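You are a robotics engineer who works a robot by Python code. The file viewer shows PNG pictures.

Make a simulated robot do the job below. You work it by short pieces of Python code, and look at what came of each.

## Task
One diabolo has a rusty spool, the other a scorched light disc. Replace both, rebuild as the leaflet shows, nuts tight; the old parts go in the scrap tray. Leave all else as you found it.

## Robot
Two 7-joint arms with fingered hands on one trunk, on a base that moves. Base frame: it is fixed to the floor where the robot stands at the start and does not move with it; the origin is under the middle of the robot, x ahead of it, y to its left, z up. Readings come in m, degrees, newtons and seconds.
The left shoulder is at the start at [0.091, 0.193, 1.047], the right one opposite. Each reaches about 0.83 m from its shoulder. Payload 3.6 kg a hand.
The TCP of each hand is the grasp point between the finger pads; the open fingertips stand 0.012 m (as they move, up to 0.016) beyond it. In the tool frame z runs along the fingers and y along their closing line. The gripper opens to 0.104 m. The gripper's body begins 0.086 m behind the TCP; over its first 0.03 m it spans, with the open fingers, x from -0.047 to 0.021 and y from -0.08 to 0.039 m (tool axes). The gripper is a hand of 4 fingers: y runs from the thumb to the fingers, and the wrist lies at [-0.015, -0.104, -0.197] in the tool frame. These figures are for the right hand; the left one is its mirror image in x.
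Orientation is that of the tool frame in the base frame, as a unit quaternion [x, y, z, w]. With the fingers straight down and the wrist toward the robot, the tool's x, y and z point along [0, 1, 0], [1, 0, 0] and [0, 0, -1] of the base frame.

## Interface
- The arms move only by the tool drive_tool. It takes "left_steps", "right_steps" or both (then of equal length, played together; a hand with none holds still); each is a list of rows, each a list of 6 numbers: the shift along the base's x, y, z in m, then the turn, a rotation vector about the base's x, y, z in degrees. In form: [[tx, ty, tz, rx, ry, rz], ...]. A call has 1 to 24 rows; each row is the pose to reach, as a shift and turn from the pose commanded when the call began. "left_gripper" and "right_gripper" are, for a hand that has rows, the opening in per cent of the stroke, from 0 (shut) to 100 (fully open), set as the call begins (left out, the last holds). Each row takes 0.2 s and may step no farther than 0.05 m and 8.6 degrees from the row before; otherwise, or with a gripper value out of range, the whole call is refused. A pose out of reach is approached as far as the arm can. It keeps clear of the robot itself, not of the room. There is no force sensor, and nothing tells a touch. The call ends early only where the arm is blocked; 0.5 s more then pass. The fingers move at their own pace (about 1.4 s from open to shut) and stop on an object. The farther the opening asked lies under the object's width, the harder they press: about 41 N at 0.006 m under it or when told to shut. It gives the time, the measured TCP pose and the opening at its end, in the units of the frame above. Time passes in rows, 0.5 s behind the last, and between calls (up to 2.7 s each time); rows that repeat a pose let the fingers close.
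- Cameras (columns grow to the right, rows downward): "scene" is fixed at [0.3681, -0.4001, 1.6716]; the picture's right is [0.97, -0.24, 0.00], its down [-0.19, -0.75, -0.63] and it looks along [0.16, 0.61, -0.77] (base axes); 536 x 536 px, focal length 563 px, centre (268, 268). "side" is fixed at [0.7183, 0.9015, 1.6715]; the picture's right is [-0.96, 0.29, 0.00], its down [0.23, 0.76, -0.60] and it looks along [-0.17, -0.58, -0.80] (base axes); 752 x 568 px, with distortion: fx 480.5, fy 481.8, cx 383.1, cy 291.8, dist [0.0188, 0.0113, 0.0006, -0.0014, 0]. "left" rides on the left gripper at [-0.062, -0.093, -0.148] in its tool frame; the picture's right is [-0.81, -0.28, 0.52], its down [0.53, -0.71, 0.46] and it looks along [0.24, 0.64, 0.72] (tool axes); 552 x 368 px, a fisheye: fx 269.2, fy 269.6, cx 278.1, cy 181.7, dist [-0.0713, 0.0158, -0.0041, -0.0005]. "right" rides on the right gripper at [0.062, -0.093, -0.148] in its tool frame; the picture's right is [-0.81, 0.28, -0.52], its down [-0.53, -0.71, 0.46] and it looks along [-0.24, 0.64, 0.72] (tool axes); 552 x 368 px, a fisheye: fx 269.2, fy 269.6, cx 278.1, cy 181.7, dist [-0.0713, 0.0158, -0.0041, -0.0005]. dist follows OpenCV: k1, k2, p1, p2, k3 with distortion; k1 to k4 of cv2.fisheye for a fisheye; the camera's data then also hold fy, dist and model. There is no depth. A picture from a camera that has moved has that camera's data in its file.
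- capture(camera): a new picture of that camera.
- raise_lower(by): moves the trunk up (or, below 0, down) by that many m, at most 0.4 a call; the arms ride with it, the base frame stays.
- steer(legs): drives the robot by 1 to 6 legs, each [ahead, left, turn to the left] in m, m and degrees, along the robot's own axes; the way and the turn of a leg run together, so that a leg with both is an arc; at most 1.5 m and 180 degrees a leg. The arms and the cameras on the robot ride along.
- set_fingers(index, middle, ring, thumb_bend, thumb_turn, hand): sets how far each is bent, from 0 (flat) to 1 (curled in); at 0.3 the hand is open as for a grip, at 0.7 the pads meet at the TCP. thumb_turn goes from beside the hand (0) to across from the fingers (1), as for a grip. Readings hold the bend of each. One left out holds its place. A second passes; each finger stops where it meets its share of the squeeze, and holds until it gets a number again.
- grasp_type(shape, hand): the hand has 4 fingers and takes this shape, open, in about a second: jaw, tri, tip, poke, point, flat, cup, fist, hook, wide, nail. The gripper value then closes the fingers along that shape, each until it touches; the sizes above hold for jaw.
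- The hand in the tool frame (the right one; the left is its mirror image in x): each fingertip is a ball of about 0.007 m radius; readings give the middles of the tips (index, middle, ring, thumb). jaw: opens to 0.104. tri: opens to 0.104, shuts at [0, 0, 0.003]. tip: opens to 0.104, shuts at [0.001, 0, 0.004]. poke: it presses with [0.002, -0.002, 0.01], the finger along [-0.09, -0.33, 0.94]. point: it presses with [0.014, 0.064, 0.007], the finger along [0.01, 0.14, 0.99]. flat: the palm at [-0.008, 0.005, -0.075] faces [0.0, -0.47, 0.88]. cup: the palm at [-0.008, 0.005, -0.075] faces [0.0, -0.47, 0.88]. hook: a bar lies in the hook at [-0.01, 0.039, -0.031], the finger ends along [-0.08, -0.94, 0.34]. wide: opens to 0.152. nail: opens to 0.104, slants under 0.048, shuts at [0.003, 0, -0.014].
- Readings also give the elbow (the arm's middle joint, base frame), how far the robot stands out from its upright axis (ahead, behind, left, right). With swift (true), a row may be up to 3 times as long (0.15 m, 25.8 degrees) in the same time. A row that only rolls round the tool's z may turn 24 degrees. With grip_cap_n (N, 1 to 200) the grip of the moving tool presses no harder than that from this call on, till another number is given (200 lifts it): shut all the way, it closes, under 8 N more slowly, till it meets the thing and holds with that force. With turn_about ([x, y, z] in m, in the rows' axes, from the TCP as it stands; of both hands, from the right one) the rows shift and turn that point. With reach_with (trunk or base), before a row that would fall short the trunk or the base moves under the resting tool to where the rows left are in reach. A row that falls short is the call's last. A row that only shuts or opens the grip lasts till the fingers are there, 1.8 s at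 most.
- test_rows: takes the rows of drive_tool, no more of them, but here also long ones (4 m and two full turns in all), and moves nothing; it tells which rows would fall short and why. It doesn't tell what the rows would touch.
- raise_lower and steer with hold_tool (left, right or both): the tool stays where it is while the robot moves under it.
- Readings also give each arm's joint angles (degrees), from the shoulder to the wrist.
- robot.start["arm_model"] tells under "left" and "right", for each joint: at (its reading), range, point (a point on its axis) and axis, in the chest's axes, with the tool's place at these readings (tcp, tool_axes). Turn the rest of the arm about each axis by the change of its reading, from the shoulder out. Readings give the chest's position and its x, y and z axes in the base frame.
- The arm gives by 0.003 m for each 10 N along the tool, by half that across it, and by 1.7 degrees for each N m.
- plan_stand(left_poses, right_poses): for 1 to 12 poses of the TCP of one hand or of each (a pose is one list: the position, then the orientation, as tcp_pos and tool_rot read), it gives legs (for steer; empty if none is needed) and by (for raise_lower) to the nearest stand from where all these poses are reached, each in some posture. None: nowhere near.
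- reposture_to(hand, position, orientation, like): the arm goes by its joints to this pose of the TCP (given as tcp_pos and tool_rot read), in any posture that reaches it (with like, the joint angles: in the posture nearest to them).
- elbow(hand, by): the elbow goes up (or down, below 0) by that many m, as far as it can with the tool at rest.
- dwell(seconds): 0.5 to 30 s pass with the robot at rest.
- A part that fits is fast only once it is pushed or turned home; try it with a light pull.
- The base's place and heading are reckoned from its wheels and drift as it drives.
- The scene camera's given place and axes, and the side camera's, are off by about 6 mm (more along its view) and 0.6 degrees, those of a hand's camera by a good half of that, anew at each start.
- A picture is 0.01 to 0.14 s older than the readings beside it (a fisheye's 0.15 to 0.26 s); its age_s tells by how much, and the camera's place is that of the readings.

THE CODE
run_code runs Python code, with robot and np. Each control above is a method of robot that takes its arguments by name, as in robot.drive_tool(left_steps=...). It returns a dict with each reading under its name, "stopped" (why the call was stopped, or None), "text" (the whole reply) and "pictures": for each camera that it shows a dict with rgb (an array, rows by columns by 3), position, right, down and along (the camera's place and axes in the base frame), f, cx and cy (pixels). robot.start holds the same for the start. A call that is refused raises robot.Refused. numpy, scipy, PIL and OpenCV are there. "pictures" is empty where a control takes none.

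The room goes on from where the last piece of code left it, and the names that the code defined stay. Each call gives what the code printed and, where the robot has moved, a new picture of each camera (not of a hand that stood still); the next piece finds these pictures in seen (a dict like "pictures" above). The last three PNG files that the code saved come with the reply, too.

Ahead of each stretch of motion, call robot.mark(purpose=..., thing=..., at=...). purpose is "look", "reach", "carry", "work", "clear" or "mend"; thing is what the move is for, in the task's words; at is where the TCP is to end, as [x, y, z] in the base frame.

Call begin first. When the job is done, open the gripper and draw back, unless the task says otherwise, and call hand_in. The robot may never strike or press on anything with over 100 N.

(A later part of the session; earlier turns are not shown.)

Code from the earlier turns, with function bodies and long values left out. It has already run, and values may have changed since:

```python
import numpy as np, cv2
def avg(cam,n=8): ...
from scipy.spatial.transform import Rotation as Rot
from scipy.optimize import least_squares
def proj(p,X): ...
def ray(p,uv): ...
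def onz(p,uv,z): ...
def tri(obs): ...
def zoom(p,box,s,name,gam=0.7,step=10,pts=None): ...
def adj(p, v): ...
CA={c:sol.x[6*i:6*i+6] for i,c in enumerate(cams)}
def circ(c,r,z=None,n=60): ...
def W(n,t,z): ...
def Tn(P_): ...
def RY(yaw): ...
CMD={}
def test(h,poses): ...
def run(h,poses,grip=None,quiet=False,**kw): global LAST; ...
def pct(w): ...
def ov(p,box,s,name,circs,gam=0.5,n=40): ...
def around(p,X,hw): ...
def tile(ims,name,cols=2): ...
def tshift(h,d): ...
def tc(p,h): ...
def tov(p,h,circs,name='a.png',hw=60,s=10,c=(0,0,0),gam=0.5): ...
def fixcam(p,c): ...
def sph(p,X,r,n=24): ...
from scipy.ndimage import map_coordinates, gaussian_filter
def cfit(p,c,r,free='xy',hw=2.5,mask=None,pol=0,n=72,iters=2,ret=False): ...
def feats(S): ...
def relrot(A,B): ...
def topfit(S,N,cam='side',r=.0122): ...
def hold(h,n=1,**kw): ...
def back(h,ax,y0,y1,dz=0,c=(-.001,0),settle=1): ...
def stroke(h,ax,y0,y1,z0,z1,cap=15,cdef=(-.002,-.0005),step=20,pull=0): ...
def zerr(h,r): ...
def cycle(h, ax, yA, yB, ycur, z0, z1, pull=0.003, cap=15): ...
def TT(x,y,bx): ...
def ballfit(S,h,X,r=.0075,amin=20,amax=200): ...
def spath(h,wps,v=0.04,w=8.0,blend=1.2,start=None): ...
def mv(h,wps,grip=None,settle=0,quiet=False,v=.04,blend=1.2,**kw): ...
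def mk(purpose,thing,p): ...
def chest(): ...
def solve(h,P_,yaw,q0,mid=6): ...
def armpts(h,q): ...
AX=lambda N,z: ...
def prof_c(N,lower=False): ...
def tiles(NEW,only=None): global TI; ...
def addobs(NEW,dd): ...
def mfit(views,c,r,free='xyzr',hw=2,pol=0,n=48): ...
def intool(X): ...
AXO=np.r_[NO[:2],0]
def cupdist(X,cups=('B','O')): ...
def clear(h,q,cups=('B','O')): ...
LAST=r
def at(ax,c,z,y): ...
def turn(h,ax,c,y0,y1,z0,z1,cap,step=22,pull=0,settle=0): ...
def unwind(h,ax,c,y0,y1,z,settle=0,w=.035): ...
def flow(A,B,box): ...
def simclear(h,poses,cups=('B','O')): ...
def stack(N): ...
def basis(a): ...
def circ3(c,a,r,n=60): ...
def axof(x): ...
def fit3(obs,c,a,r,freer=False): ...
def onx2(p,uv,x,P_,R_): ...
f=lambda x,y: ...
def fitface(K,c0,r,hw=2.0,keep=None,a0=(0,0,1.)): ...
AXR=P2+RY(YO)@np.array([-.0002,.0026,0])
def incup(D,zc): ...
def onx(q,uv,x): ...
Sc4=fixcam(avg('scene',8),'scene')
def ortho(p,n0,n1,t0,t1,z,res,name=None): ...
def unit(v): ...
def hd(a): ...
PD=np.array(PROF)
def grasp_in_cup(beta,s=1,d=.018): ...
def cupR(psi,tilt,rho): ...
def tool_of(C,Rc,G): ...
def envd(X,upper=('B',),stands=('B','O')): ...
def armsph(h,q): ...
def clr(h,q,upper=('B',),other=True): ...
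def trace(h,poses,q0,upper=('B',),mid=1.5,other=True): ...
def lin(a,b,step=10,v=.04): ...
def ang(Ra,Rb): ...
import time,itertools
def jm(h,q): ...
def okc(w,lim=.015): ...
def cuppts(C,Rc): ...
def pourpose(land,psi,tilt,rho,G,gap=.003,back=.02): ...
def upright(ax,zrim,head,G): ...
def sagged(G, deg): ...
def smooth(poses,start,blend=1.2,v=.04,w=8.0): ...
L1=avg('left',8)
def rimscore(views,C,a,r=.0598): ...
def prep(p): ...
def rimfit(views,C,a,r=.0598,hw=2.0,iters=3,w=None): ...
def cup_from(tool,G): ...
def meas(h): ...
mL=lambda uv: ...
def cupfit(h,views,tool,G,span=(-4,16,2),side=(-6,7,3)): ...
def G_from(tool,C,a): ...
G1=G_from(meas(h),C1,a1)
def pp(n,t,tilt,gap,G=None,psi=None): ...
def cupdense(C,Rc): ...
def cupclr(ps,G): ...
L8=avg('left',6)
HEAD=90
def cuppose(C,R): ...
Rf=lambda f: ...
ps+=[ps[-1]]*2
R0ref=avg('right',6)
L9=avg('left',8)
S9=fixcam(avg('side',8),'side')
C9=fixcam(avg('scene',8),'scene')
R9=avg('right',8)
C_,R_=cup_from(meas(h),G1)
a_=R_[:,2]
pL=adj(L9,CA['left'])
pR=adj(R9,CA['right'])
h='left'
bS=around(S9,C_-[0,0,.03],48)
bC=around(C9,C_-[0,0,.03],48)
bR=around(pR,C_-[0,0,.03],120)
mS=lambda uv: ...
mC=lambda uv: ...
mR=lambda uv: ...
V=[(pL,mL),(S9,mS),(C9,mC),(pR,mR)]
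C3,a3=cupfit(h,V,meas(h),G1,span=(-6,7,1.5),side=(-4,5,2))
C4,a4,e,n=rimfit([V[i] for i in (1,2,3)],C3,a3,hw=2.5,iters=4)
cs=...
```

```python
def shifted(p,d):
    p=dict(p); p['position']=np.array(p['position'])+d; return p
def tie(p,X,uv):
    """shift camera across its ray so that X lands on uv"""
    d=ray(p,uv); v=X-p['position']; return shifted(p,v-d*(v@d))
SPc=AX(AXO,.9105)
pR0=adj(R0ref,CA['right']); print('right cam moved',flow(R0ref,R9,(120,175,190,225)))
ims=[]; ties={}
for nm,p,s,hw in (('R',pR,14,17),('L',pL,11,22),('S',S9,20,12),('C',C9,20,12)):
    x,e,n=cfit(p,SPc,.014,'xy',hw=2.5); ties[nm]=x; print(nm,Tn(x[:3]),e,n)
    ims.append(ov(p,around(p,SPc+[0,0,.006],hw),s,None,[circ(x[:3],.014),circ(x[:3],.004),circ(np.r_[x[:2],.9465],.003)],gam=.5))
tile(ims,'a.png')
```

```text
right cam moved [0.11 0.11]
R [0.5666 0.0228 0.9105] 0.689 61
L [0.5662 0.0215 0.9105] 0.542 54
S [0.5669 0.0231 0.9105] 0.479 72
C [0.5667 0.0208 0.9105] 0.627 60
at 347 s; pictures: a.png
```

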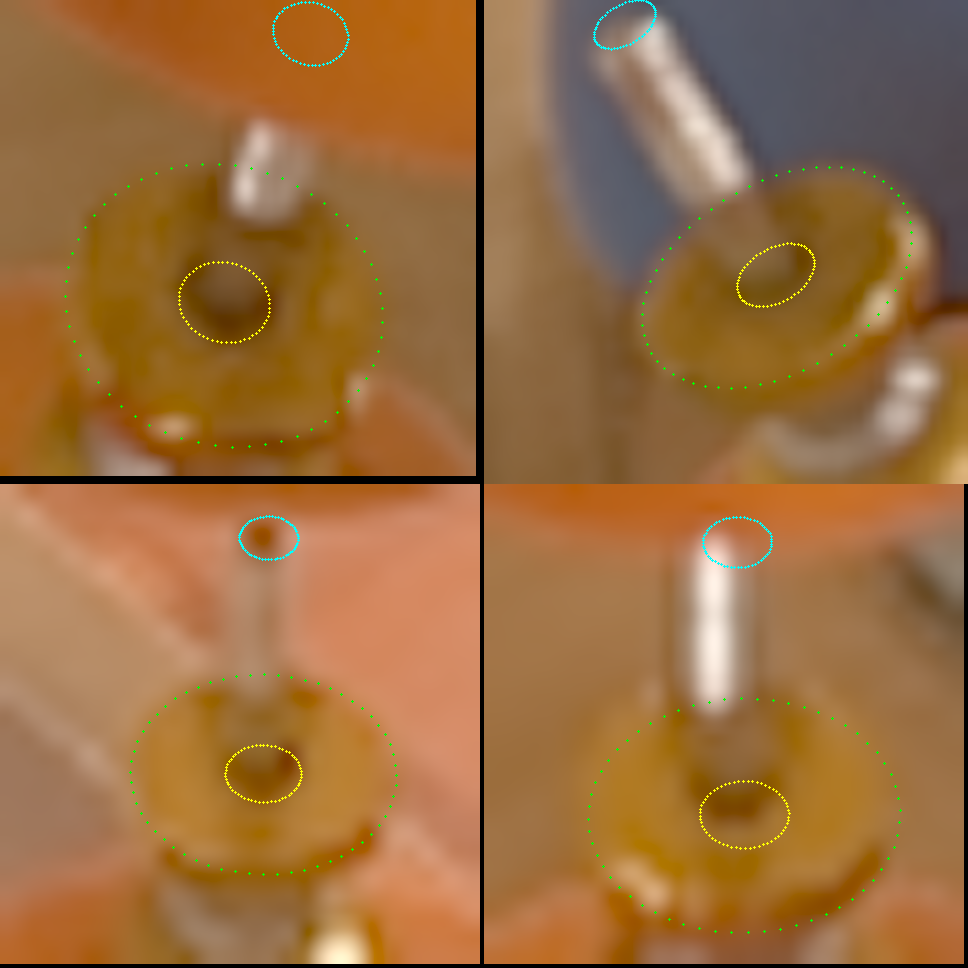

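```python
from scipy.interpolate import PchipInterpolator
from scipy.spatial import ConvexHull
PRF=PchipInterpolator(PD[:7,0],PD[:7,1])
def sil(p,C,a,dr=0):
    P=np.concatenate([circ3(C-d*a,a,float(PRF(d))+dr,90) for d in np.linspace(0,.054,19)]); uv=proj(p,P); return uv[ConvexHull(uv).vertices]
def resample(H,step=2.5):
    H=np.r_[H,H[:1]]; L=np.r_[0,np.cumsum(np.linalg.norm(np.diff(H,axis=0),axis=1))]; s=np.arange(0,L[-1],step)
    return np.c_[np.interp(s,L,H[:,0]),np.interp(s,L,H[:,1])]
def edges2(p,uv,hw,mask=None,gam=.6):
    im=255*(np.clip(p['f32'],0,255)/255)**gam; tg=np.roll(uv,-1,0)-np.roll(uv,1,0); nr=np.c_[tg[:,1],-tg[:,0]]; nr/=np.linalg.norm(nr,axis=1)[:,None]; tg=np.c_[-nr[:,1],nr[:,0]]
    s=np.arange(-hw-.5,hw+.51,.1); out=[]
    for i in range(len(uv)):
        if mask is not None and not mask(uv[i]): continue
        pr=0
        for o in(-.7,0,.7):
            q=uv[i]+np.outer(s,nr[i])+o*tg[i]; pr=pr+np.array([map_coordinates(im[...,c],[q[:,1],q[:,0]],order=1,mode='nearest') for c in range(3)]).T/3
        m=np.linalg.norm(pr[10:]-pr[:-10],axis=1); k=np.argmax(m)
        if k in(0,len(m)-1) or m[k]<5: continue
        ss=s[5:-5]; w=np.maximum(m-.7*m[k],0)*(np.abs(ss-ss[k])<1.2); out.append(uv[i]+(w*ss).sum()/w.sum()*nr[i])
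    return np.array(out).reshape(-1,2)
def sdist(H,uv):
    e=np.roll(H,-1,0)-H; n=np.c_[e[:,1],-e[:,0]]; n/=np.linalg.norm(n,axis=1)[:,None]+1e-12
    if ((H-H.mean(0))*n).sum()<0: n=-n
    return ((uv[:,None]-H[None])*n[None]).sum(2).max(1)
def silfit(views,C,a,holes=(),hw=3,iters=3,dr=0,fdr=True,hd_=.048):
    for it in range(iters):
        b1=unit(np.cross(a,[.3,.5,.1])); b2=np.cross(a,b1)
        D=[(p,edges2(p,resample(sil(p,C,a,dr)),hw if it==0 else 1.5,m)) for p,m in views]
        def f(x):
            ax=unit(a+x[3]*b1+x[4]*b2); out=[]
            for p,uv in D: out+=list(sdist(sil(p,C+x[:3],ax,dr+(x[5] if fdr else 0)),uv))
            for p,uv in holes: out+=list(np.tile(proj(p,C+x[:3]-(hd_+x[6])*ax)[0]-uv,4))
            return np.r_[out,x[6]*300,x[5]*100]
        s=least_squares(f,np.zeros(7),jac=lambda x:np.array([(f(x+np.eye(7)[k]*st)-f(x))/st for k,st in enumerate([1e-4]*3+[2e-3]*2+[1e-4]*2)]).T,loss='cauchy',f_scale=.4,x_scale=[.001]*3+[.02]*2+[.001]*2,max_nfev=12)
        C=C+s.x[:3]; a=unit(a+s.x[3]*b1+s.x[4]*b2); dr+=s.x[5] if fdr else 0; hd_+=s.x[6]
    return C,a,round(dr,4),round(hd_,4),round(float(np.median(np.abs(s.fun))),2),D
AXM=W(.5666,.0224,0)
fx=lambda p,nm:shifted(p,np.r_[AXM[:2]-ties[nm][:2],0])
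pL2,pR2,S92=fx(pL,'L'),fx(pR,'R'),fx(S9,'S'); C92=shifted(C9,W(0,.0005,0))
mLs=lambda uv:(uv[0]>275 and uv[1]<165) or (uv[0]>322 and uv[1]<232)
mRs=lambda uv:not(uv[1]<45 and 155<uv[0]<205)
mSs=lambda uv:uv[0]<402 or (uv[1]<197 and uv[0]<413)
mCs=lambda uv:(uv[0]<226 and uv[1]>188) or (uv[1]>227 and uv[0]<268) or (uv[1]<192 and 253<uv[0]<283)
holes=[(pR2,np.array([173.1,107.3])),(S92,np.array([392.4,227.7]))]
t0=time.time(); C5,a5,dr,hd5,e,D=silfit([(pL2,mLs),(pR2,mRs),(S92,mSs),(C92,mCs)],(C3+C4)/2,unit(a3+a4),holes)
print(Tn(C5),Tn(a5),'hub',Tn(C5-.064*a5),dr,hd5,e,[len(d[1]) for d in D],time.time()-t0)
print('hole tri',Tn(tri(holes)[0]),tri(holes)[1])
def ovs(p,box,s,C,a,dr=0,extra=()):
    c=ov(p,box,s,None,[circ3(C,a,.06+dr,90),circ3(C-.064*a,a,.0135),circ3(C-.048*a,a,.004)]+list(extra),gam=.55)
    for u,v in resample(sil(p,C,a,dr)): cv2.circle(c,(int(round((u-box[0]+.5)*s-.5)),int(round((v-box[1]+.5)*s-.5))),1,(255,255,255),-1)
    return c
ex=[circ(AX(AXM,.9465),.003)]
tile([ovs(pL2,(255,130,365,270),4,C5,a5,dr,ex),ovs(pR2,(115,20,265,160),4,C5,a5,dr,ex),ovs(S92,(355,182,425,252),6,C5,a5,dr,ex),ovs(C92,(214,168,296,244),6,C5,a5,dr,ex)],'a.png')
```

```text
[0.5656 0.0206 1.0283] [ 0.0352 -0.0101  0.9993] hub [0.5633 0.0212 0.9644] -0.0006 0.0475 0.37 [53, 109, 45, 40] 12.641175985336304
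hole tri [0.5644 0.0214 0.9804] [array([0.5, 0.2]), array([ 0.3, -0. ])]
at 347 s; pictures: a.png
```

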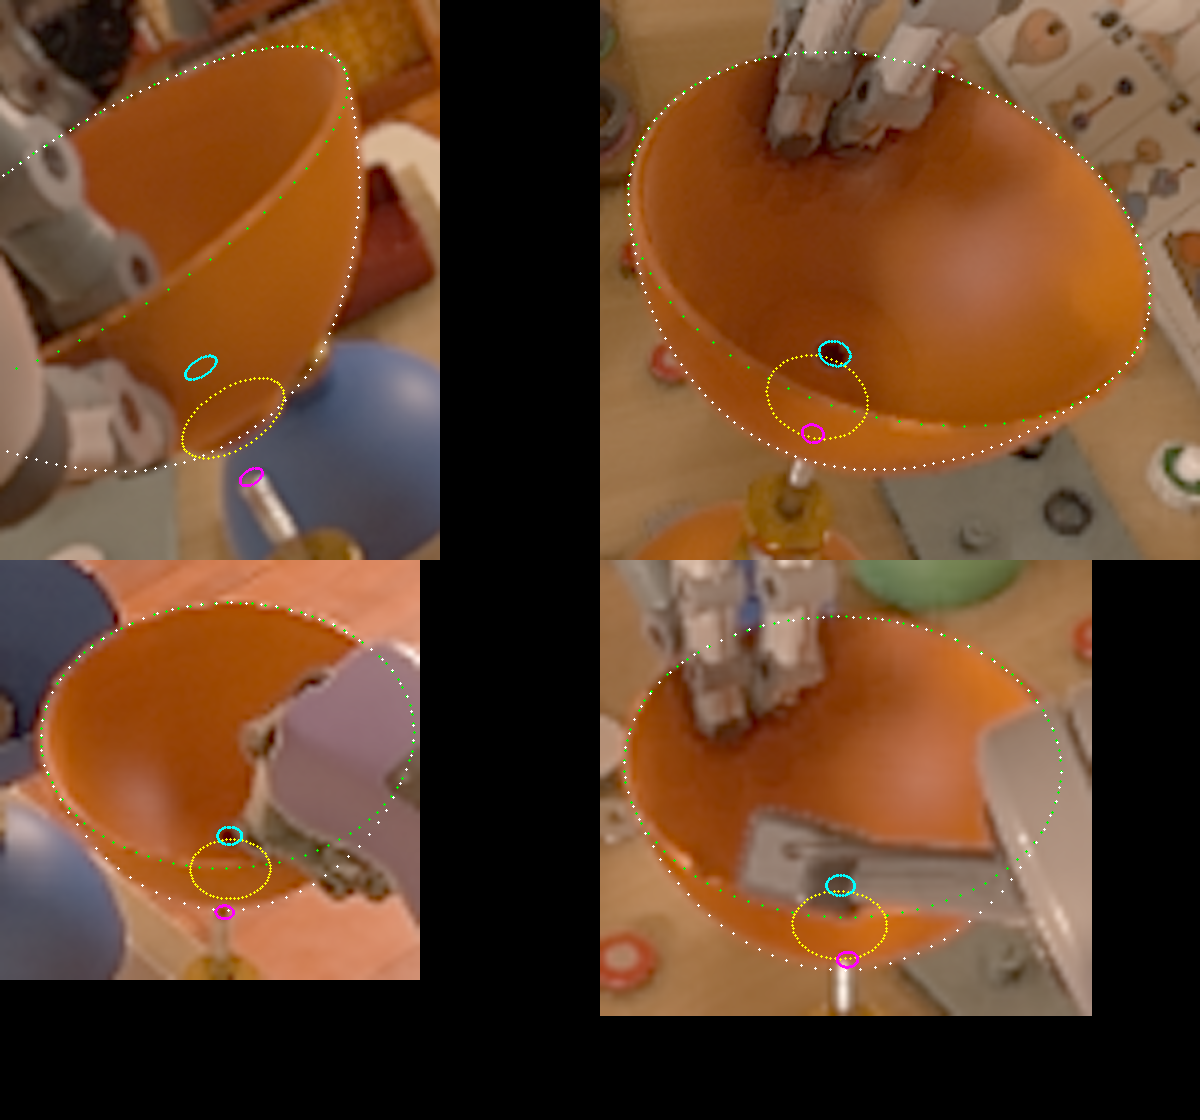

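```python
h='left'
G3=G_from(CMD[h],C5+W(-.0001,0,0),a5); Rc3=CMD[h][1]@G3[1].T; HEAD3=np.degrees(np.arctan2(*(Tn(Rc3[:,0])[[1,0]]))); print(HEAD3)
U=lambda z,d=np.zeros(3):upright(AXM+d,z,HEAD3,G3)
ps=lin(CMD[h],U(1.019),1.2,.006)+[U(1.015)]*3
r=run(h,ps)
L10=avg('left',8); S10=fixcam(avg('side',8),'side'); R10=avg('right',8)
pL=adj(L10,CA['left']); pR=fx(adj(R10,CA['right']),'R'); S102=fx(S10,'S')
C_=AX(AXM,1.015); a_=np.array([0,0,1.])
tile([ovs(pL,(280,205,360,295),6,C_,a_,-.0006,ex+[circ(AX(AXM,.9105),.0137)]),ovs(pR,(115,30,265,165),4,C_,a_,-.0006,ex),ovs(S102,(355,187,425,257),7,C_,a_,-.0006,ex),ovs(pR,(155,95,195,135),13,C_,a_,-.0006,ex)],'a.png')
```

```text
87.73401182861167
t=347.8 stopped=None
 left: T=[0.5695 0.0734 1.0023] yaw=-85.0 err(mm,T)=[ 0.7 -1.  -0.3] roterr=[ 0.03  0.11 -0.03] w=0.0001 q=[117.0, 61.9, -68.8, 111.4, 139.5, -54.7, -45.3] elbow=[0.3845 0.4582 1.0465]
   tips=[[-0.0087, 0.0042, 0.0043], [0.0075, 0.0048, 0.004], [0.0264, -0.0053, -0.0656], [-0.0005, -0.0077, 0.0017]] bend=[0.7, 0.71, 1.0, 0.69, 1.0]
at 348 s; pictures: scene, left, side, a.png
```

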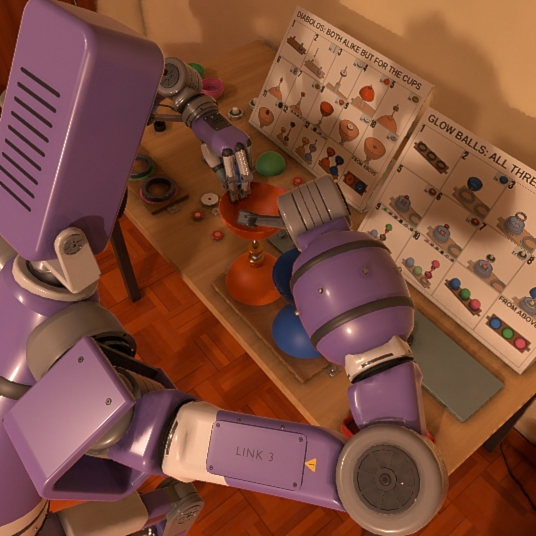

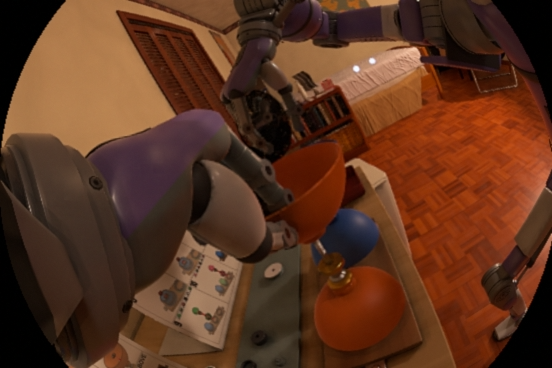

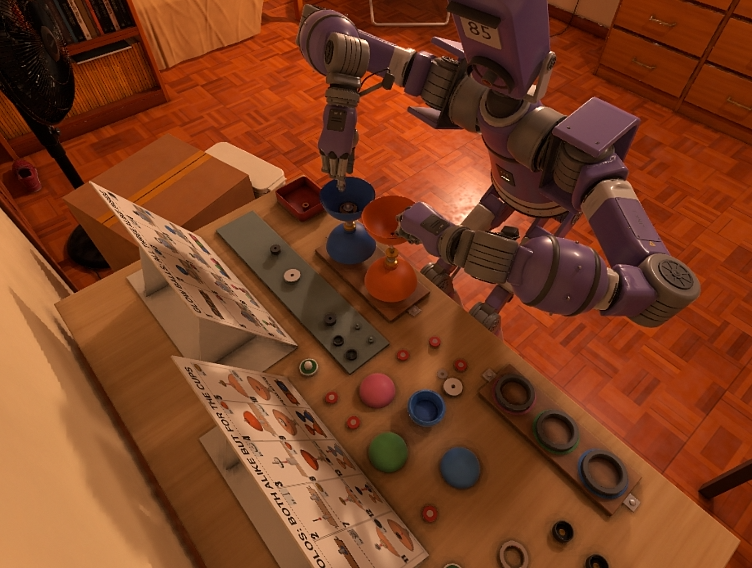

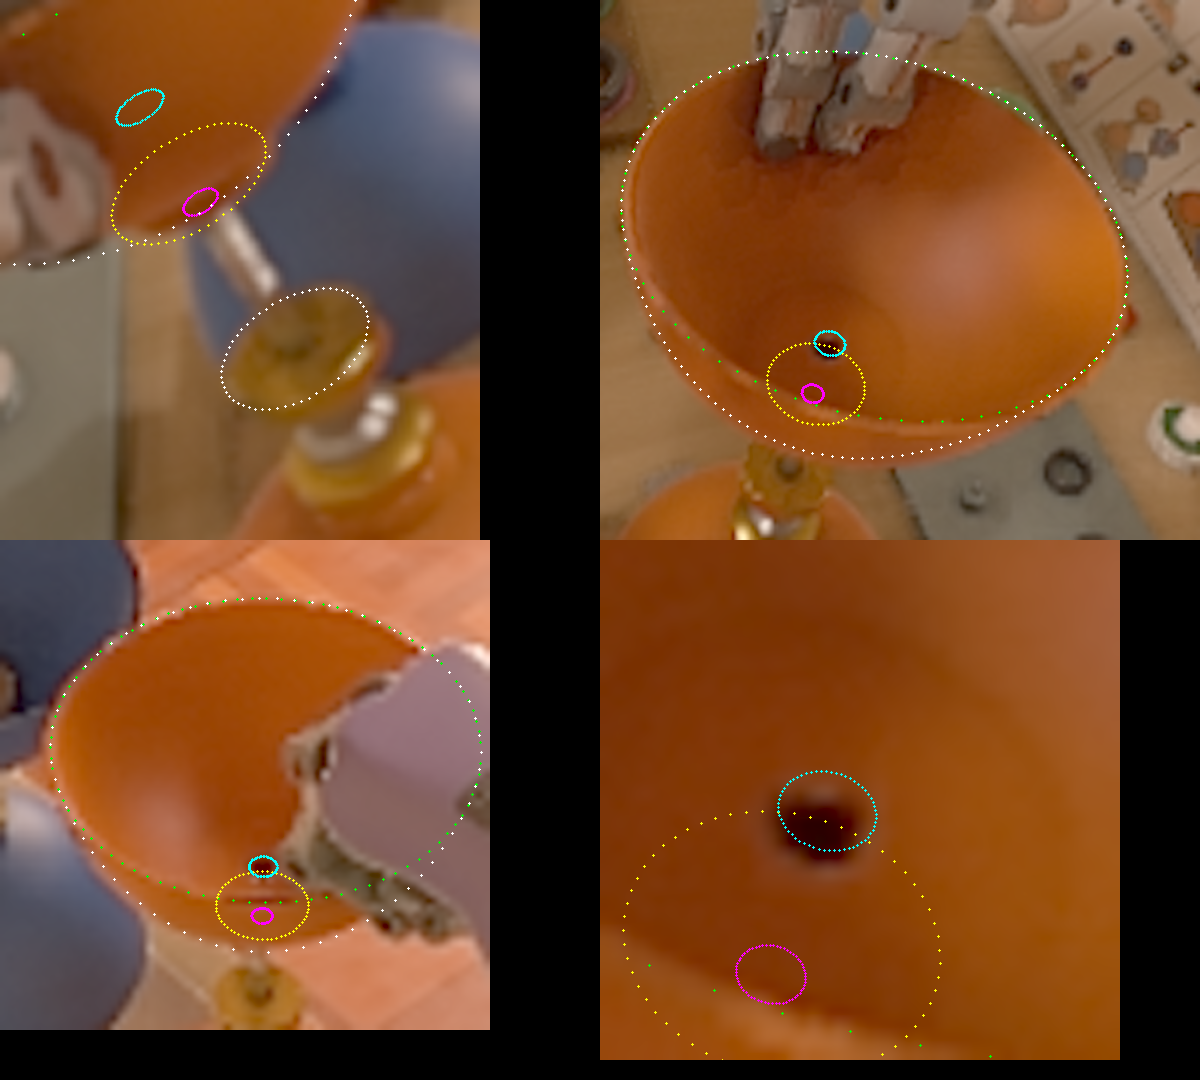

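```python
h='left'
print('in-hand shift',flow(L9,L10,(318,140,340,160)),flow(L9,L10,(300,185,325,205)))
C10=shifted(fixcam(avg('scene',8),'scene'),W(0,.0005,0))
x,e,n=cfit(pL,SPc,.0137,'xy',hw=2.5); print(Tn(x[:3])); pL3=shifted(pL,np.r_[AXM[:2]-x[:2],0])
holes=[(pR,np.array([155+(822-600+.5)/13-.5,95+(828-540+.5)/13-.5])),(S102,np.array([355+(263+.5)/7-.5,187+(866-540+.5)/7-.5]))]
print('hole tri',Tn(tri(holes)[0]),tri(holes)[1])
mRs=lambda uv:not(uv[1]<55 and 152<uv[0]<200); mSs=lambda uv:uv[0]<402 or (uv[1]<202 and uv[0]<413); mCs=lambda uv:(uv[0]<226 and uv[1]>193) or (uv[1]>229 and uv[0]<268) or (uv[1]<195 and 255<uv[0]<280)
C6,a6,dr,hd6,e,D=silfit([(pL3,mLs),(pR,mRs),(S102,mSs),(C10,mCs)],C_,a_,holes,dr=-.0006,iters=2)
print(Tn(C6),Tn(a6),'hub',Tn(C6-.064*a6),dr,hd6,e)
```

```text
in-hand shift [-0.9  3.1] [ 2.08 -1.89]
[0.5651 0.0227 0.9105]
hole tri [0.566  0.0216 0.9661] [array([-0.1, -0.1]), array([-0.1,  0. ])]
[0.5666 0.0207 1.0142] [ 0.003  -0.0154  0.9999] hub [0.5664 0.0217 0.9503] -0.0005 0.0483 0.38
at 348 s; pictures: none, as the robot has not moved
```

```python
h='left'; dd=W(.0003,.0009,0)
r=run(h,[U(z,dd) for z in (1.013,1.010,1.007,1.003,.999,.999)]); print(zerr(h,r))
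L11=avg('left',4); R11=avg('right',4); pR=fx(adj(R11,CA['right']),'R')
print('in-hand shift',flow(L10,L11,(318,140,340,160)),flow(L10,L11,(300,185,325,205)))
C_=AX(AXM,.999)
tile([ovs(adj(L11,CA['left']),(255,130,365,290),4,C_,a_,-.0006,ex+[circ(AX(AXM,.9105),.0137)]),ovs(pR,(115,35,265,195),4,C_,a_,-.0006,ex)],'a.png')
```

```text
t=349.4 stopped=None
 left: T=[0.5698 0.0761 0.9867] yaw=-85.1 err(mm,T)=[0.7 0.8 0.1] roterr=[-0.11 -0.   -0.11] w=0.0001 q=[114.5, 62.5, -68.8, 111.7, 139.2, -54.1, -47.4] elbow=[0.3806 0.4574 1.0374]
   tips=[[-0.0085, 0.0029, 0.0044], [0.0073, 0.004, 0.003], [0.0264, -0.0053, -0.0656], [-0.0015, -0.0054, 0.0018]] bend=[0.7, 0.71, 1.0, 0.7, 1.0]
(np.float64(0.1), np.float64(0.1))
in-hand shift [0.09 5.13] [ 2.09 -3.98]
at 349 s; pictures: scene, left, side, a.png
```

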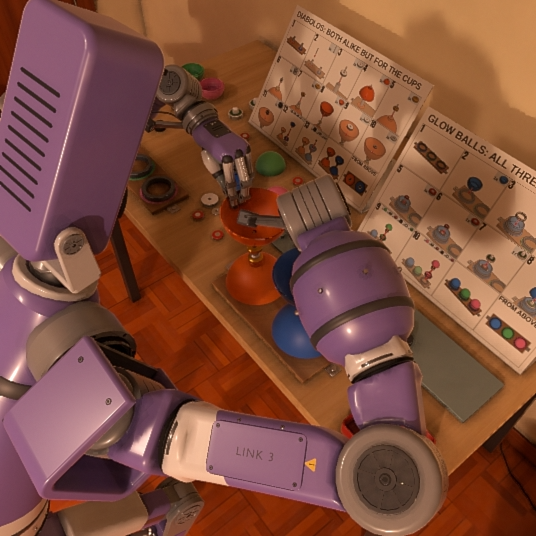

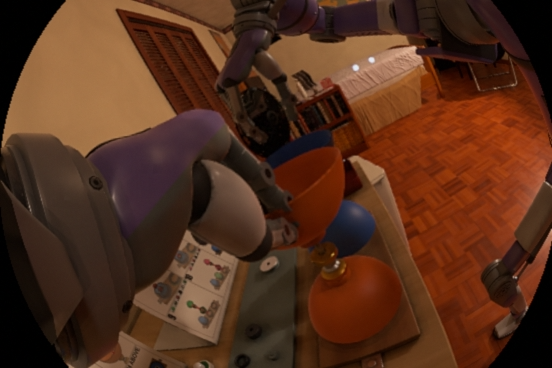

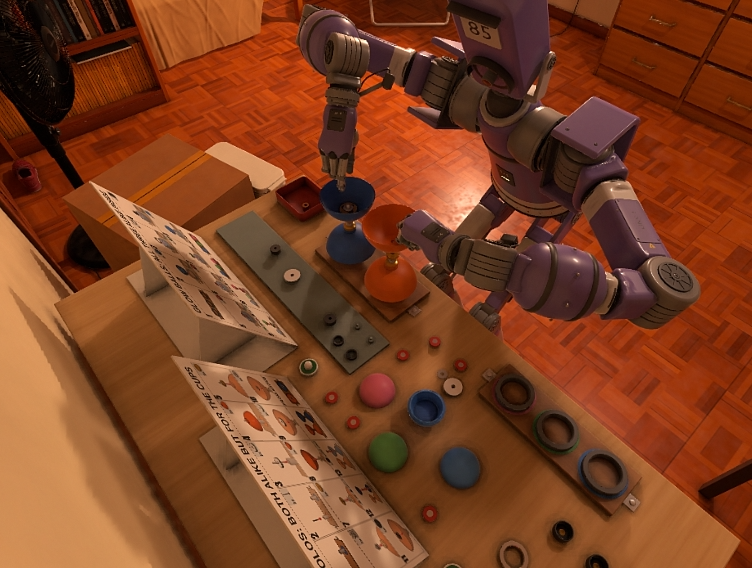

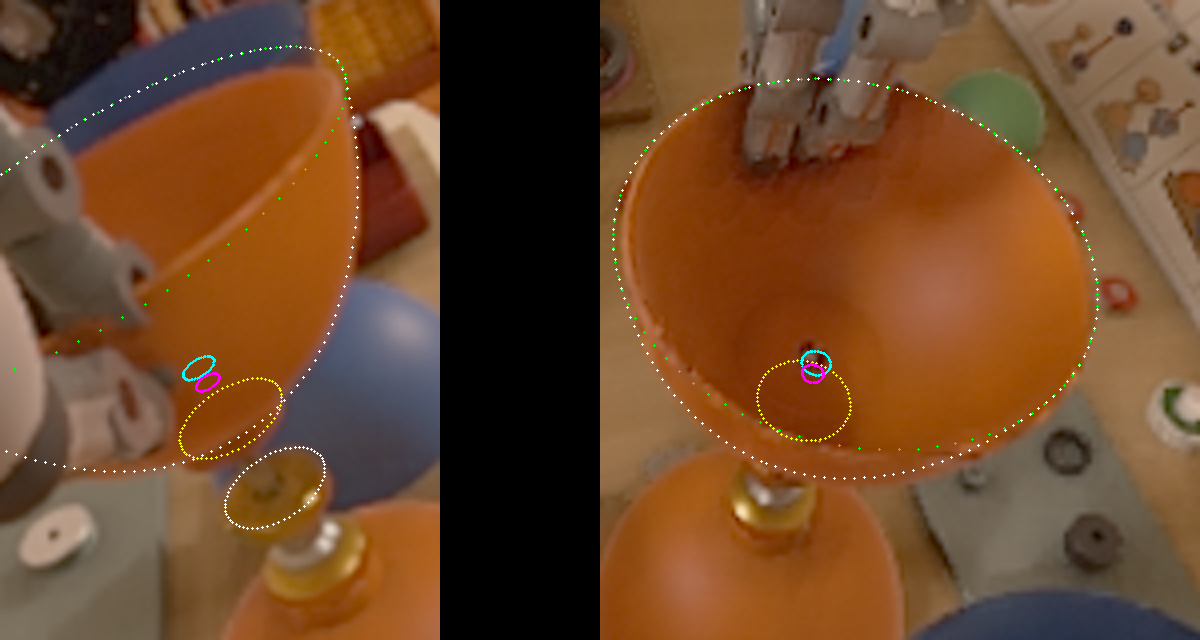

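```python
R11=avg('right',10); S11=fixcam(avg('side',10),'side')
tile([zoom(R10,(155,95,195,135),12,None,gam=.5),zoom(R11,(150,105,190,145),12,None,gam=.5),zoom(S11,(360,200,425,290),5,None,gam=.5),zoom(L11,(285,215,360,300),6,None,gam=.5)],'a.png')
```

```text
at 349 s; pictures: a.png
```

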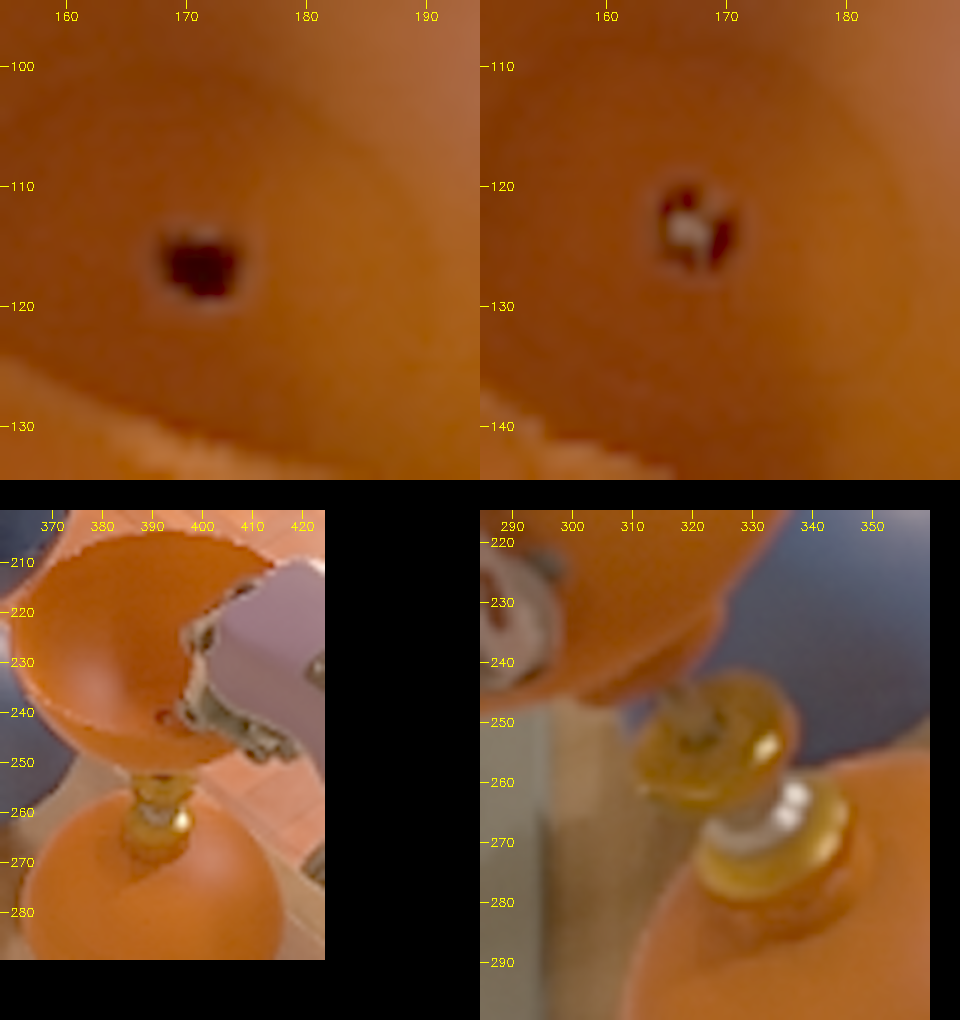

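```python
h='left'
G4=min((sagged(G3,3.5),sagged(G3,-3.5)),key=lambda g:-g[1][2,2])
pin3=G3[0]+.0035*G3[1][:,2]; print(pin3,G4[0]+.0035*G4[1][:,2],np.degrees(np.arccos(-G3[1][2,2])),np.degrees(np.arccos(-G4[1][2,2])))
U4=lambda z:upright(AXM+dd,z,HEAD3,G4)
ps=lin(CMD[h],U4(.988),1.8,.006)+[U4(z) for z in (.982,.977,.9745,.9745)]
r=run(h,ps); print(zerr(h,r))
R12=avg('right',4); L12=avg('left',4)
tile([ovs(adj(L12,CA['left']),(255,130,365,290),4,AX(AXM,.974),a_,-.0006,ex),ovs(fx(adj(R12,CA['right']),'R'),(110,45,260,205),4,AX(AXM,.974),a_,-.0006,ex)],'a.png')
```

```text
[ 0.0503 -0.     -0.0154] [ 0.0503 -0.     -0.0154] 30.678425285327407 34.12738496088401
t=350.8 stopped=None
 left: T=[0.5696 0.0764 0.9604] yaw=-84.6 err(mm,T)=[ 0.5  0.9 -1.6] roterr=[ 0.04  0.   -0.03] w=0.0001 q=[107.9, 63.8, -67.7, 112.4, 141.5, -51.0, -54.2] elbow=[0.3751 0.4589 1.0208]
   tips=[[-0.0095, 0.0015, 0.0041], [0.0073, 0.004, 0.003], [0.0264, -0.0053, -0.0656], [-0.0015, -0.0054, 0.0018]] bend=[0.7, 0.71, 1.0, 0.7, 1.0]
(np.float64(-1.6), np.float64(-0.9))
at 351 s; pictures: scene, left, side, a.png
```

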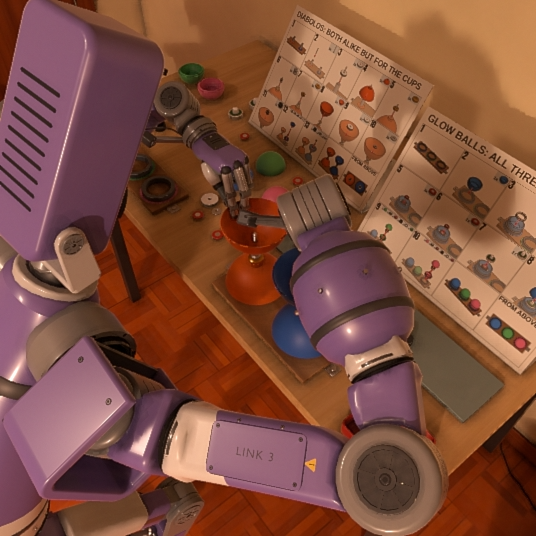

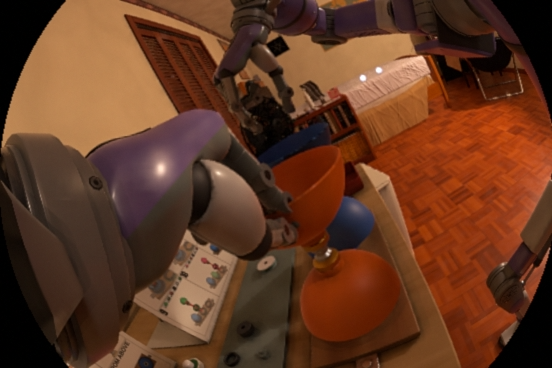

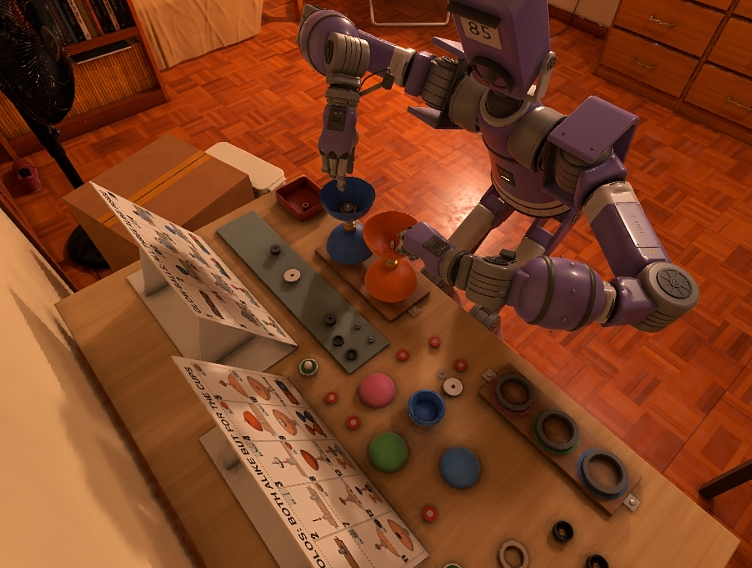

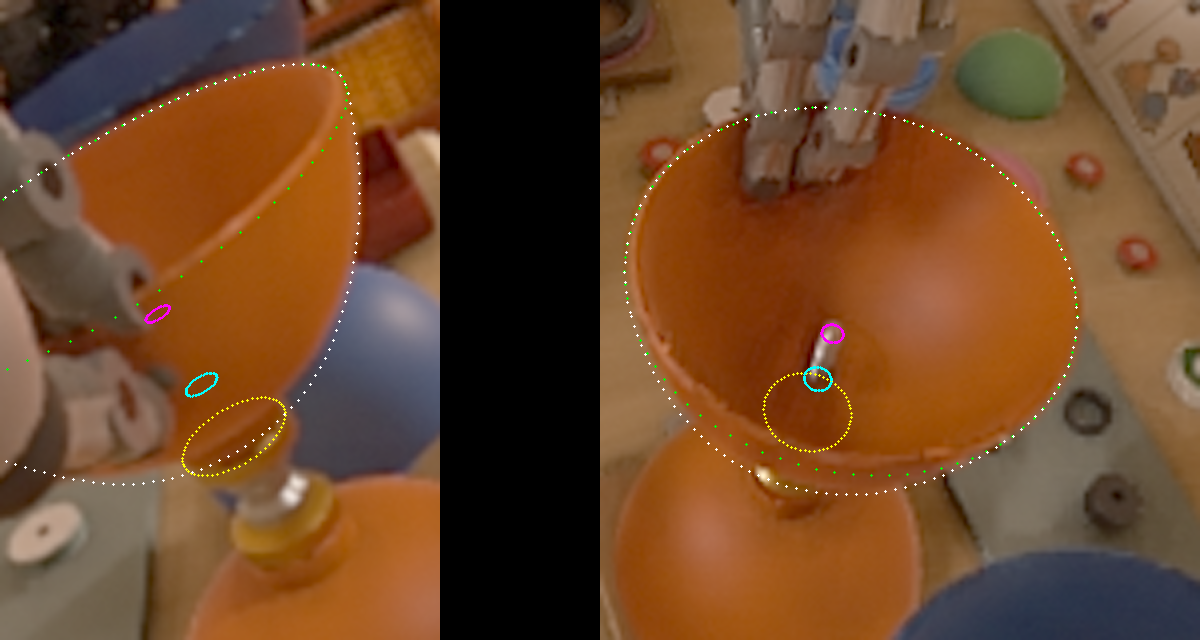

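```python
S12_=fixcam(avg('side',10),'side'); C12=fixcam(avg('scene',10),'scene'); p8=adj(L8,CA['left'])
DO=onz(S12_,(453.3,386.2),.788); WO=onz(S12_,(442.5,373.8),.7806); print(Tn(DO),Tn(WO))
x,e=mfit([(S12_,None),(C12,None),(p8,None)],DO,.0193,'xyz'); print('disc',Tn(x[:3]),e); DO=x[:3]
x,e=mfit([(S12_,None),(C12,None),(p8,None)],WO,.0112,'xy'); print('washer',Tn(x[:3]),e); WO=x[:3]
cs=[circ(DO,.0193),circ(WO,.0112),circ(W(.59,.265,.787),.012),circ(W(.71,.285,.812),.036)]
tile([ov(S12_,around(S12_,WO,40),6,None,cs),ov(C12,around(C12,WO,40),6,None,cs),ov(p8,around(p8,WO,80),3,None,cs)],'a.png')
print(np.linalg.norm((DO-WO)[:2]))
```

```text
[0.6404 0.2894 0.788 ] [0.6335 0.2538 0.7806]
disc [0.641  0.2889 0.7885] 0.2
washer [0.6347 0.2523 0.7806] 0.28
0.037145311613417976
at 351 s; pictures: a.png
```

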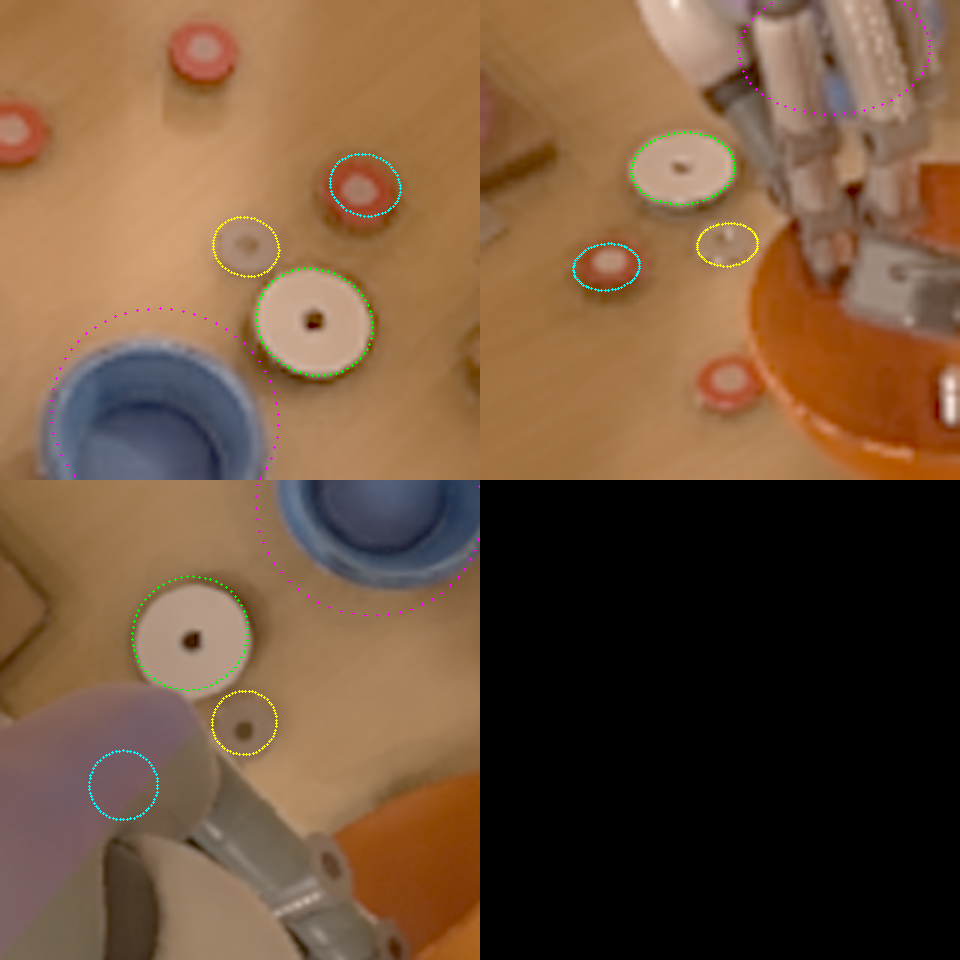

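```python
pL1=adj(L1,CA['left'])
GC=onz(S12_,(426.3,407.5),.80); x,e=mfit([(S12_,None),(p8,None),(Sc4,None)],GC,.033,'xyzr',hw=3); print('glow cup',Tn(x[:3]),x[3],e); GCx=x
X,res=tri([(S12_,(461,365)),(C12,(198.5,214))]); print('cell top',Tn(X),res)
X2,res=tri([(S12_,(434.6,342.2)),(C12,(218.5,234.5))]); print('cell2 top',Tn(X2),res)
cs=[circ(x[:3],x[3]),circ(X,.012),circ(np.r_[X[:2],.779],.012),circ(DO,.0193)]
tile([ov(S12_,around(S12_,DO,48),5,None,cs),ov(Sc4,around(Sc4,DO,48),5,None,cs),ov(p8,(180,0,340,160),3,None,cs),ov(pR,around(pR,DO,60),4,None,cs)],'a.png')
```

```text
glow cup [0.7203 0.2891 0.8009] 0.03468902574709813 0.39
cell top [0.5944 0.2663 0.7868] [array([-0.6,  0.1]), array([-0.6, -0.1])]
cell2 top [0.5946 0.1909 0.7838] [array([-0.5,  0. ]), array([-0.5, -0.1])]
at 351 s; pictures: a.png
```

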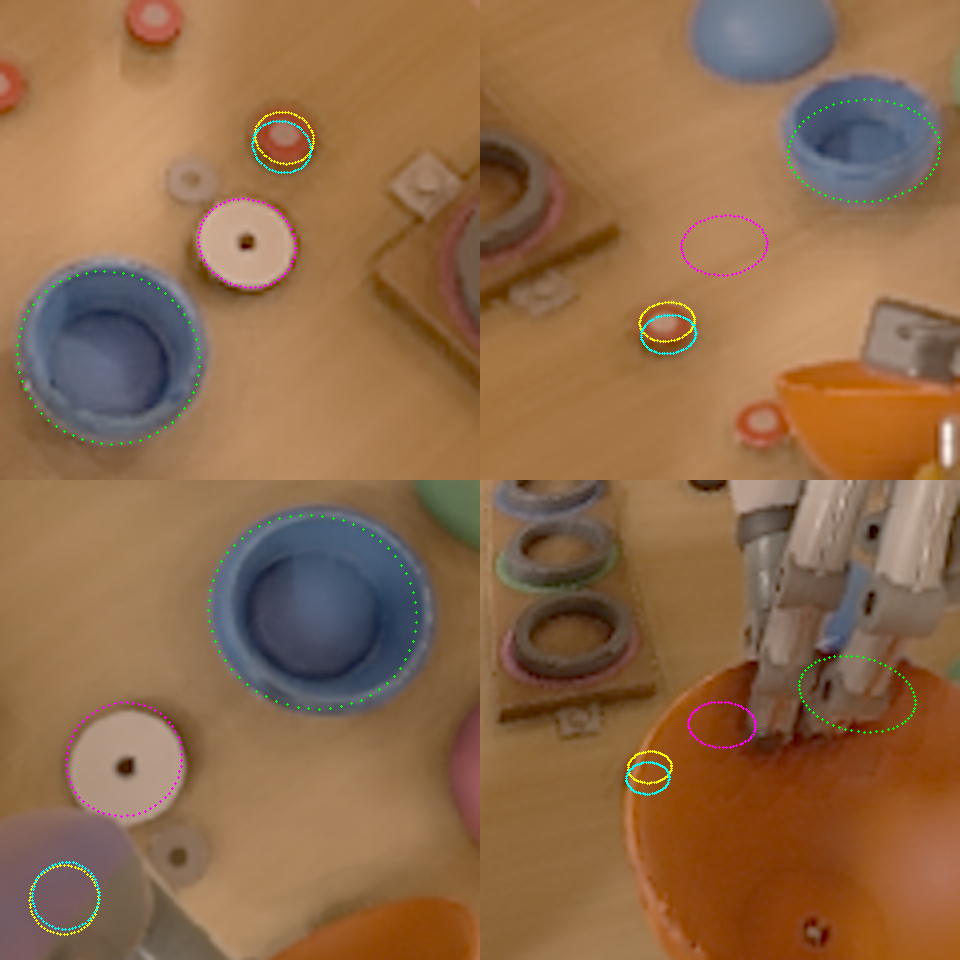

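```python
h='left'; YW=-46
A=CMD[h]; out=unit(W(0,np.sin(np.radians(26)),np.cos(np.radians(26))))
cN=np.array([-.002,-.0005])
PW=at(WO,cN,.86,YW)
ps1=[A,A]+[(A[0]+out*d,A[1]) for d in (.004,.016,.034)]
ps2=smooth([(A[0]+out*.06,A[1]),(W(.60,.19,1.0),Rot.from_rotvec(.6*Rot.from_matrix(PW[1]@A[1].T).as_rotvec()).as_matrix()@A[1]),(np.r_[PW[0][:2],.92],PW[1]),PW],ps1[-1],blend=1.2)
q,e,mg,w,qs=trace(h,ps1+ps2+[at(WO,cN,.773,YW)],LAST['left_joint angles'],upper=('B',)); print(len(ps2),np.round(q),e,mg,w); print(test(h,ps1+ps2)[:22])
mk('clear','orange cup',ps1[-1][0])
r=run(h,ps1,grip=pct(.036),quiet=True); print(r['left_gripper_width'])
mk('reach','washer',at(WO,cN,.773,YW)[0])
r=run(h,ps2,quiet=True)
r=robot.grasp_type(shape='nail',hand='left')
r=run(h,[at(WO,cN,z,YW) for z in (.85,.835,.82,.808,.80,.797,.797)],grip=pct(.037),grip_cap_n=200)
W1=avg('left',8); q=tc(W1,h); dz=.797-.7806; tips=np.array(r['left_fingertips'])
x,e,n_=cfit(q,np.r_[cN,dz],.0112,'xy',hw=3); print(x,e,n_)
tov(W1,h,[circ([*cN,dz],.0112),circ(x[:3],.0112)]+[sph(q,tips[i],.007) for i in (0,3)],name='a.png',hw=75,s=6,c=(0,0,0),gam=.6)
```

```text
10 [ 95.  72. -71. 108.  87. -48. -14.] 0.0 23 {'table': -0.012, 'B': 0.114, 'O': 0.044, 'leaf': 0.184, 'tray': 0.382, 'balls': -0.002, 'arm': 0.149}
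every row is in reach

0.0377
t=358.8 stopped=None
 left: T=[0.6359 0.2544 0.7981] yaw=-45.9 err(mm,T)=[-0.6  1.1  1.1] roterr=[-0.02  0.11  0.05] w=0.0367 q=[114.1, 73.9, -88.5, 109.6, 92.2, -46.3, -13.2] elbow=[0.327  0.4857 1.0351]
   tips=[[-0.0025, 0.0257, -0.0137], [0.0094, -0.0038, -0.0472], [0.0243, -0.0069, -0.0555], [-0.002, -0.0257, -0.0141]] bend=[0.67, 0.93, 0.95, 0.45, 1.0]
[-0.0014  0.0004  0.0164  0.0112] 0.138 60
at 359 s; pictures: scene, left, side, a.png
```

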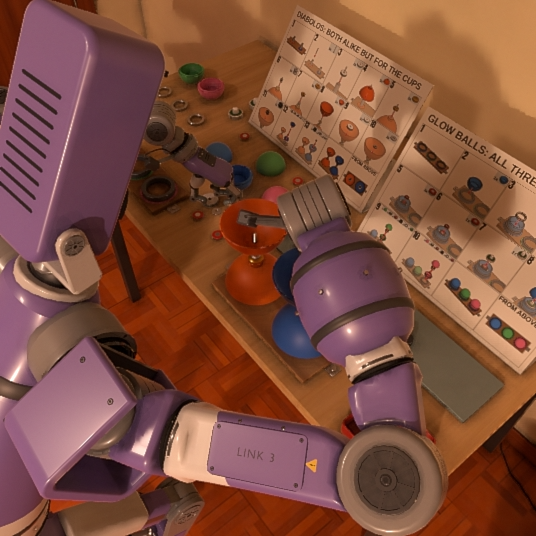

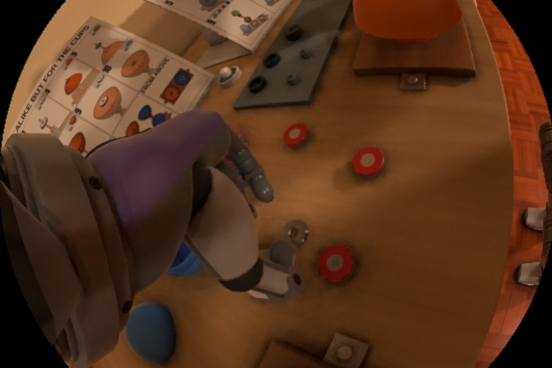

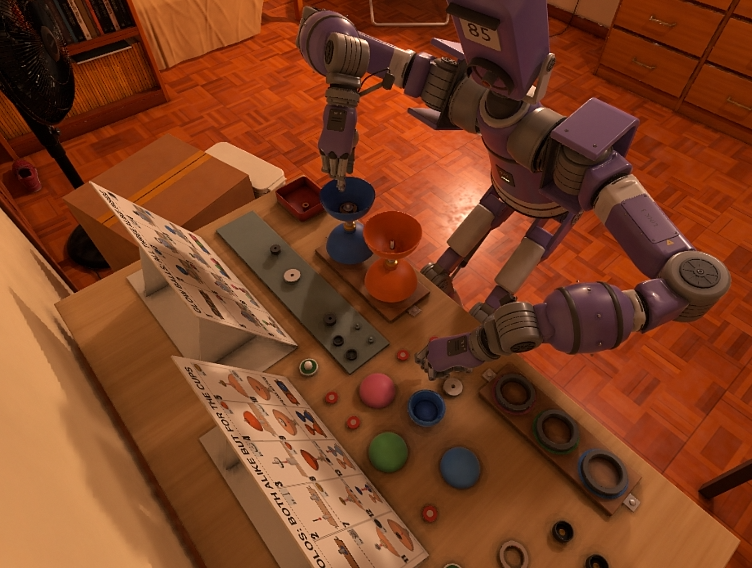

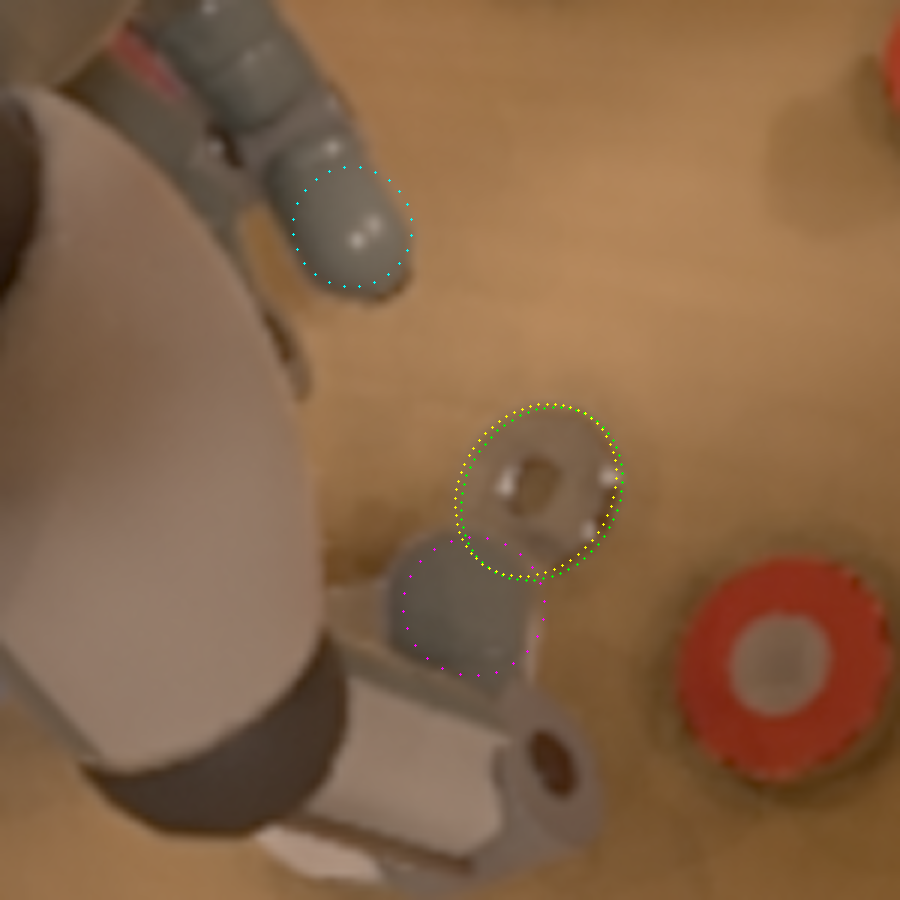

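```python
h='left'
PW1=tshift(h,[.0001,.0004,0])
r=run(h,[(np.r_[PW1[:2],z],RY(YW)) for z in (.789,.781,.776,.7738,.7738,.7738)],grip=pct(.033)); print(zerr(h,r))
W2=avg('left',8); q=tc(W2,h); dz=.7738-.7806; tips=np.array(r['left_fingertips'])
x,e,n_=cfit(q,np.r_[cN,dz],.0112,'xy',hw=3); print(x,e,n_)
x_,e,n_=cfit(q,np.r_[cN,dz],.0112,'xyz',hw=3); print(x_,e,n_)
tov(W2,h,[circ([*cN,dz],.0112),circ(x[:3],.0112)]+[sph(q,tips[i],.007) for i in (0,3)],name='a.png',hw=60,s=8,c=(0,-.005,-.01),gam=.6)
```

```text
t=360.0 stopped=None
 left: T=[0.6374 0.2525 0.7743] yaw=-45.9 err(mm,T)=[ 0.6 -0.6  0.5] roterr=[-0.15  0.21  0.05] w=0.033 q=[111.3, 72.8, -89.3, 108.3, 90.6, -43.3, -13.6] elbow=[0.3303 0.4815 1.0271]
   tips=[[-0.0011, 0.024, -0.0145], [0.0094, -0.0038, -0.0472], [0.0243, -0.0069, -0.0555], [-0.0014, -0.0238, -0.0147]] bend=[0.69, 0.93, 0.95, 0.5, 1.0]
(np.float64(0.5), np.float64(1.5))
[-0.0015 -0.0016 -0.0068  0.0112] 0.13 59
[-0.0016 -0.0018 -0.007   0.0112] 0.121 59
at 360 s; pictures: scene, left, side, a.png
```

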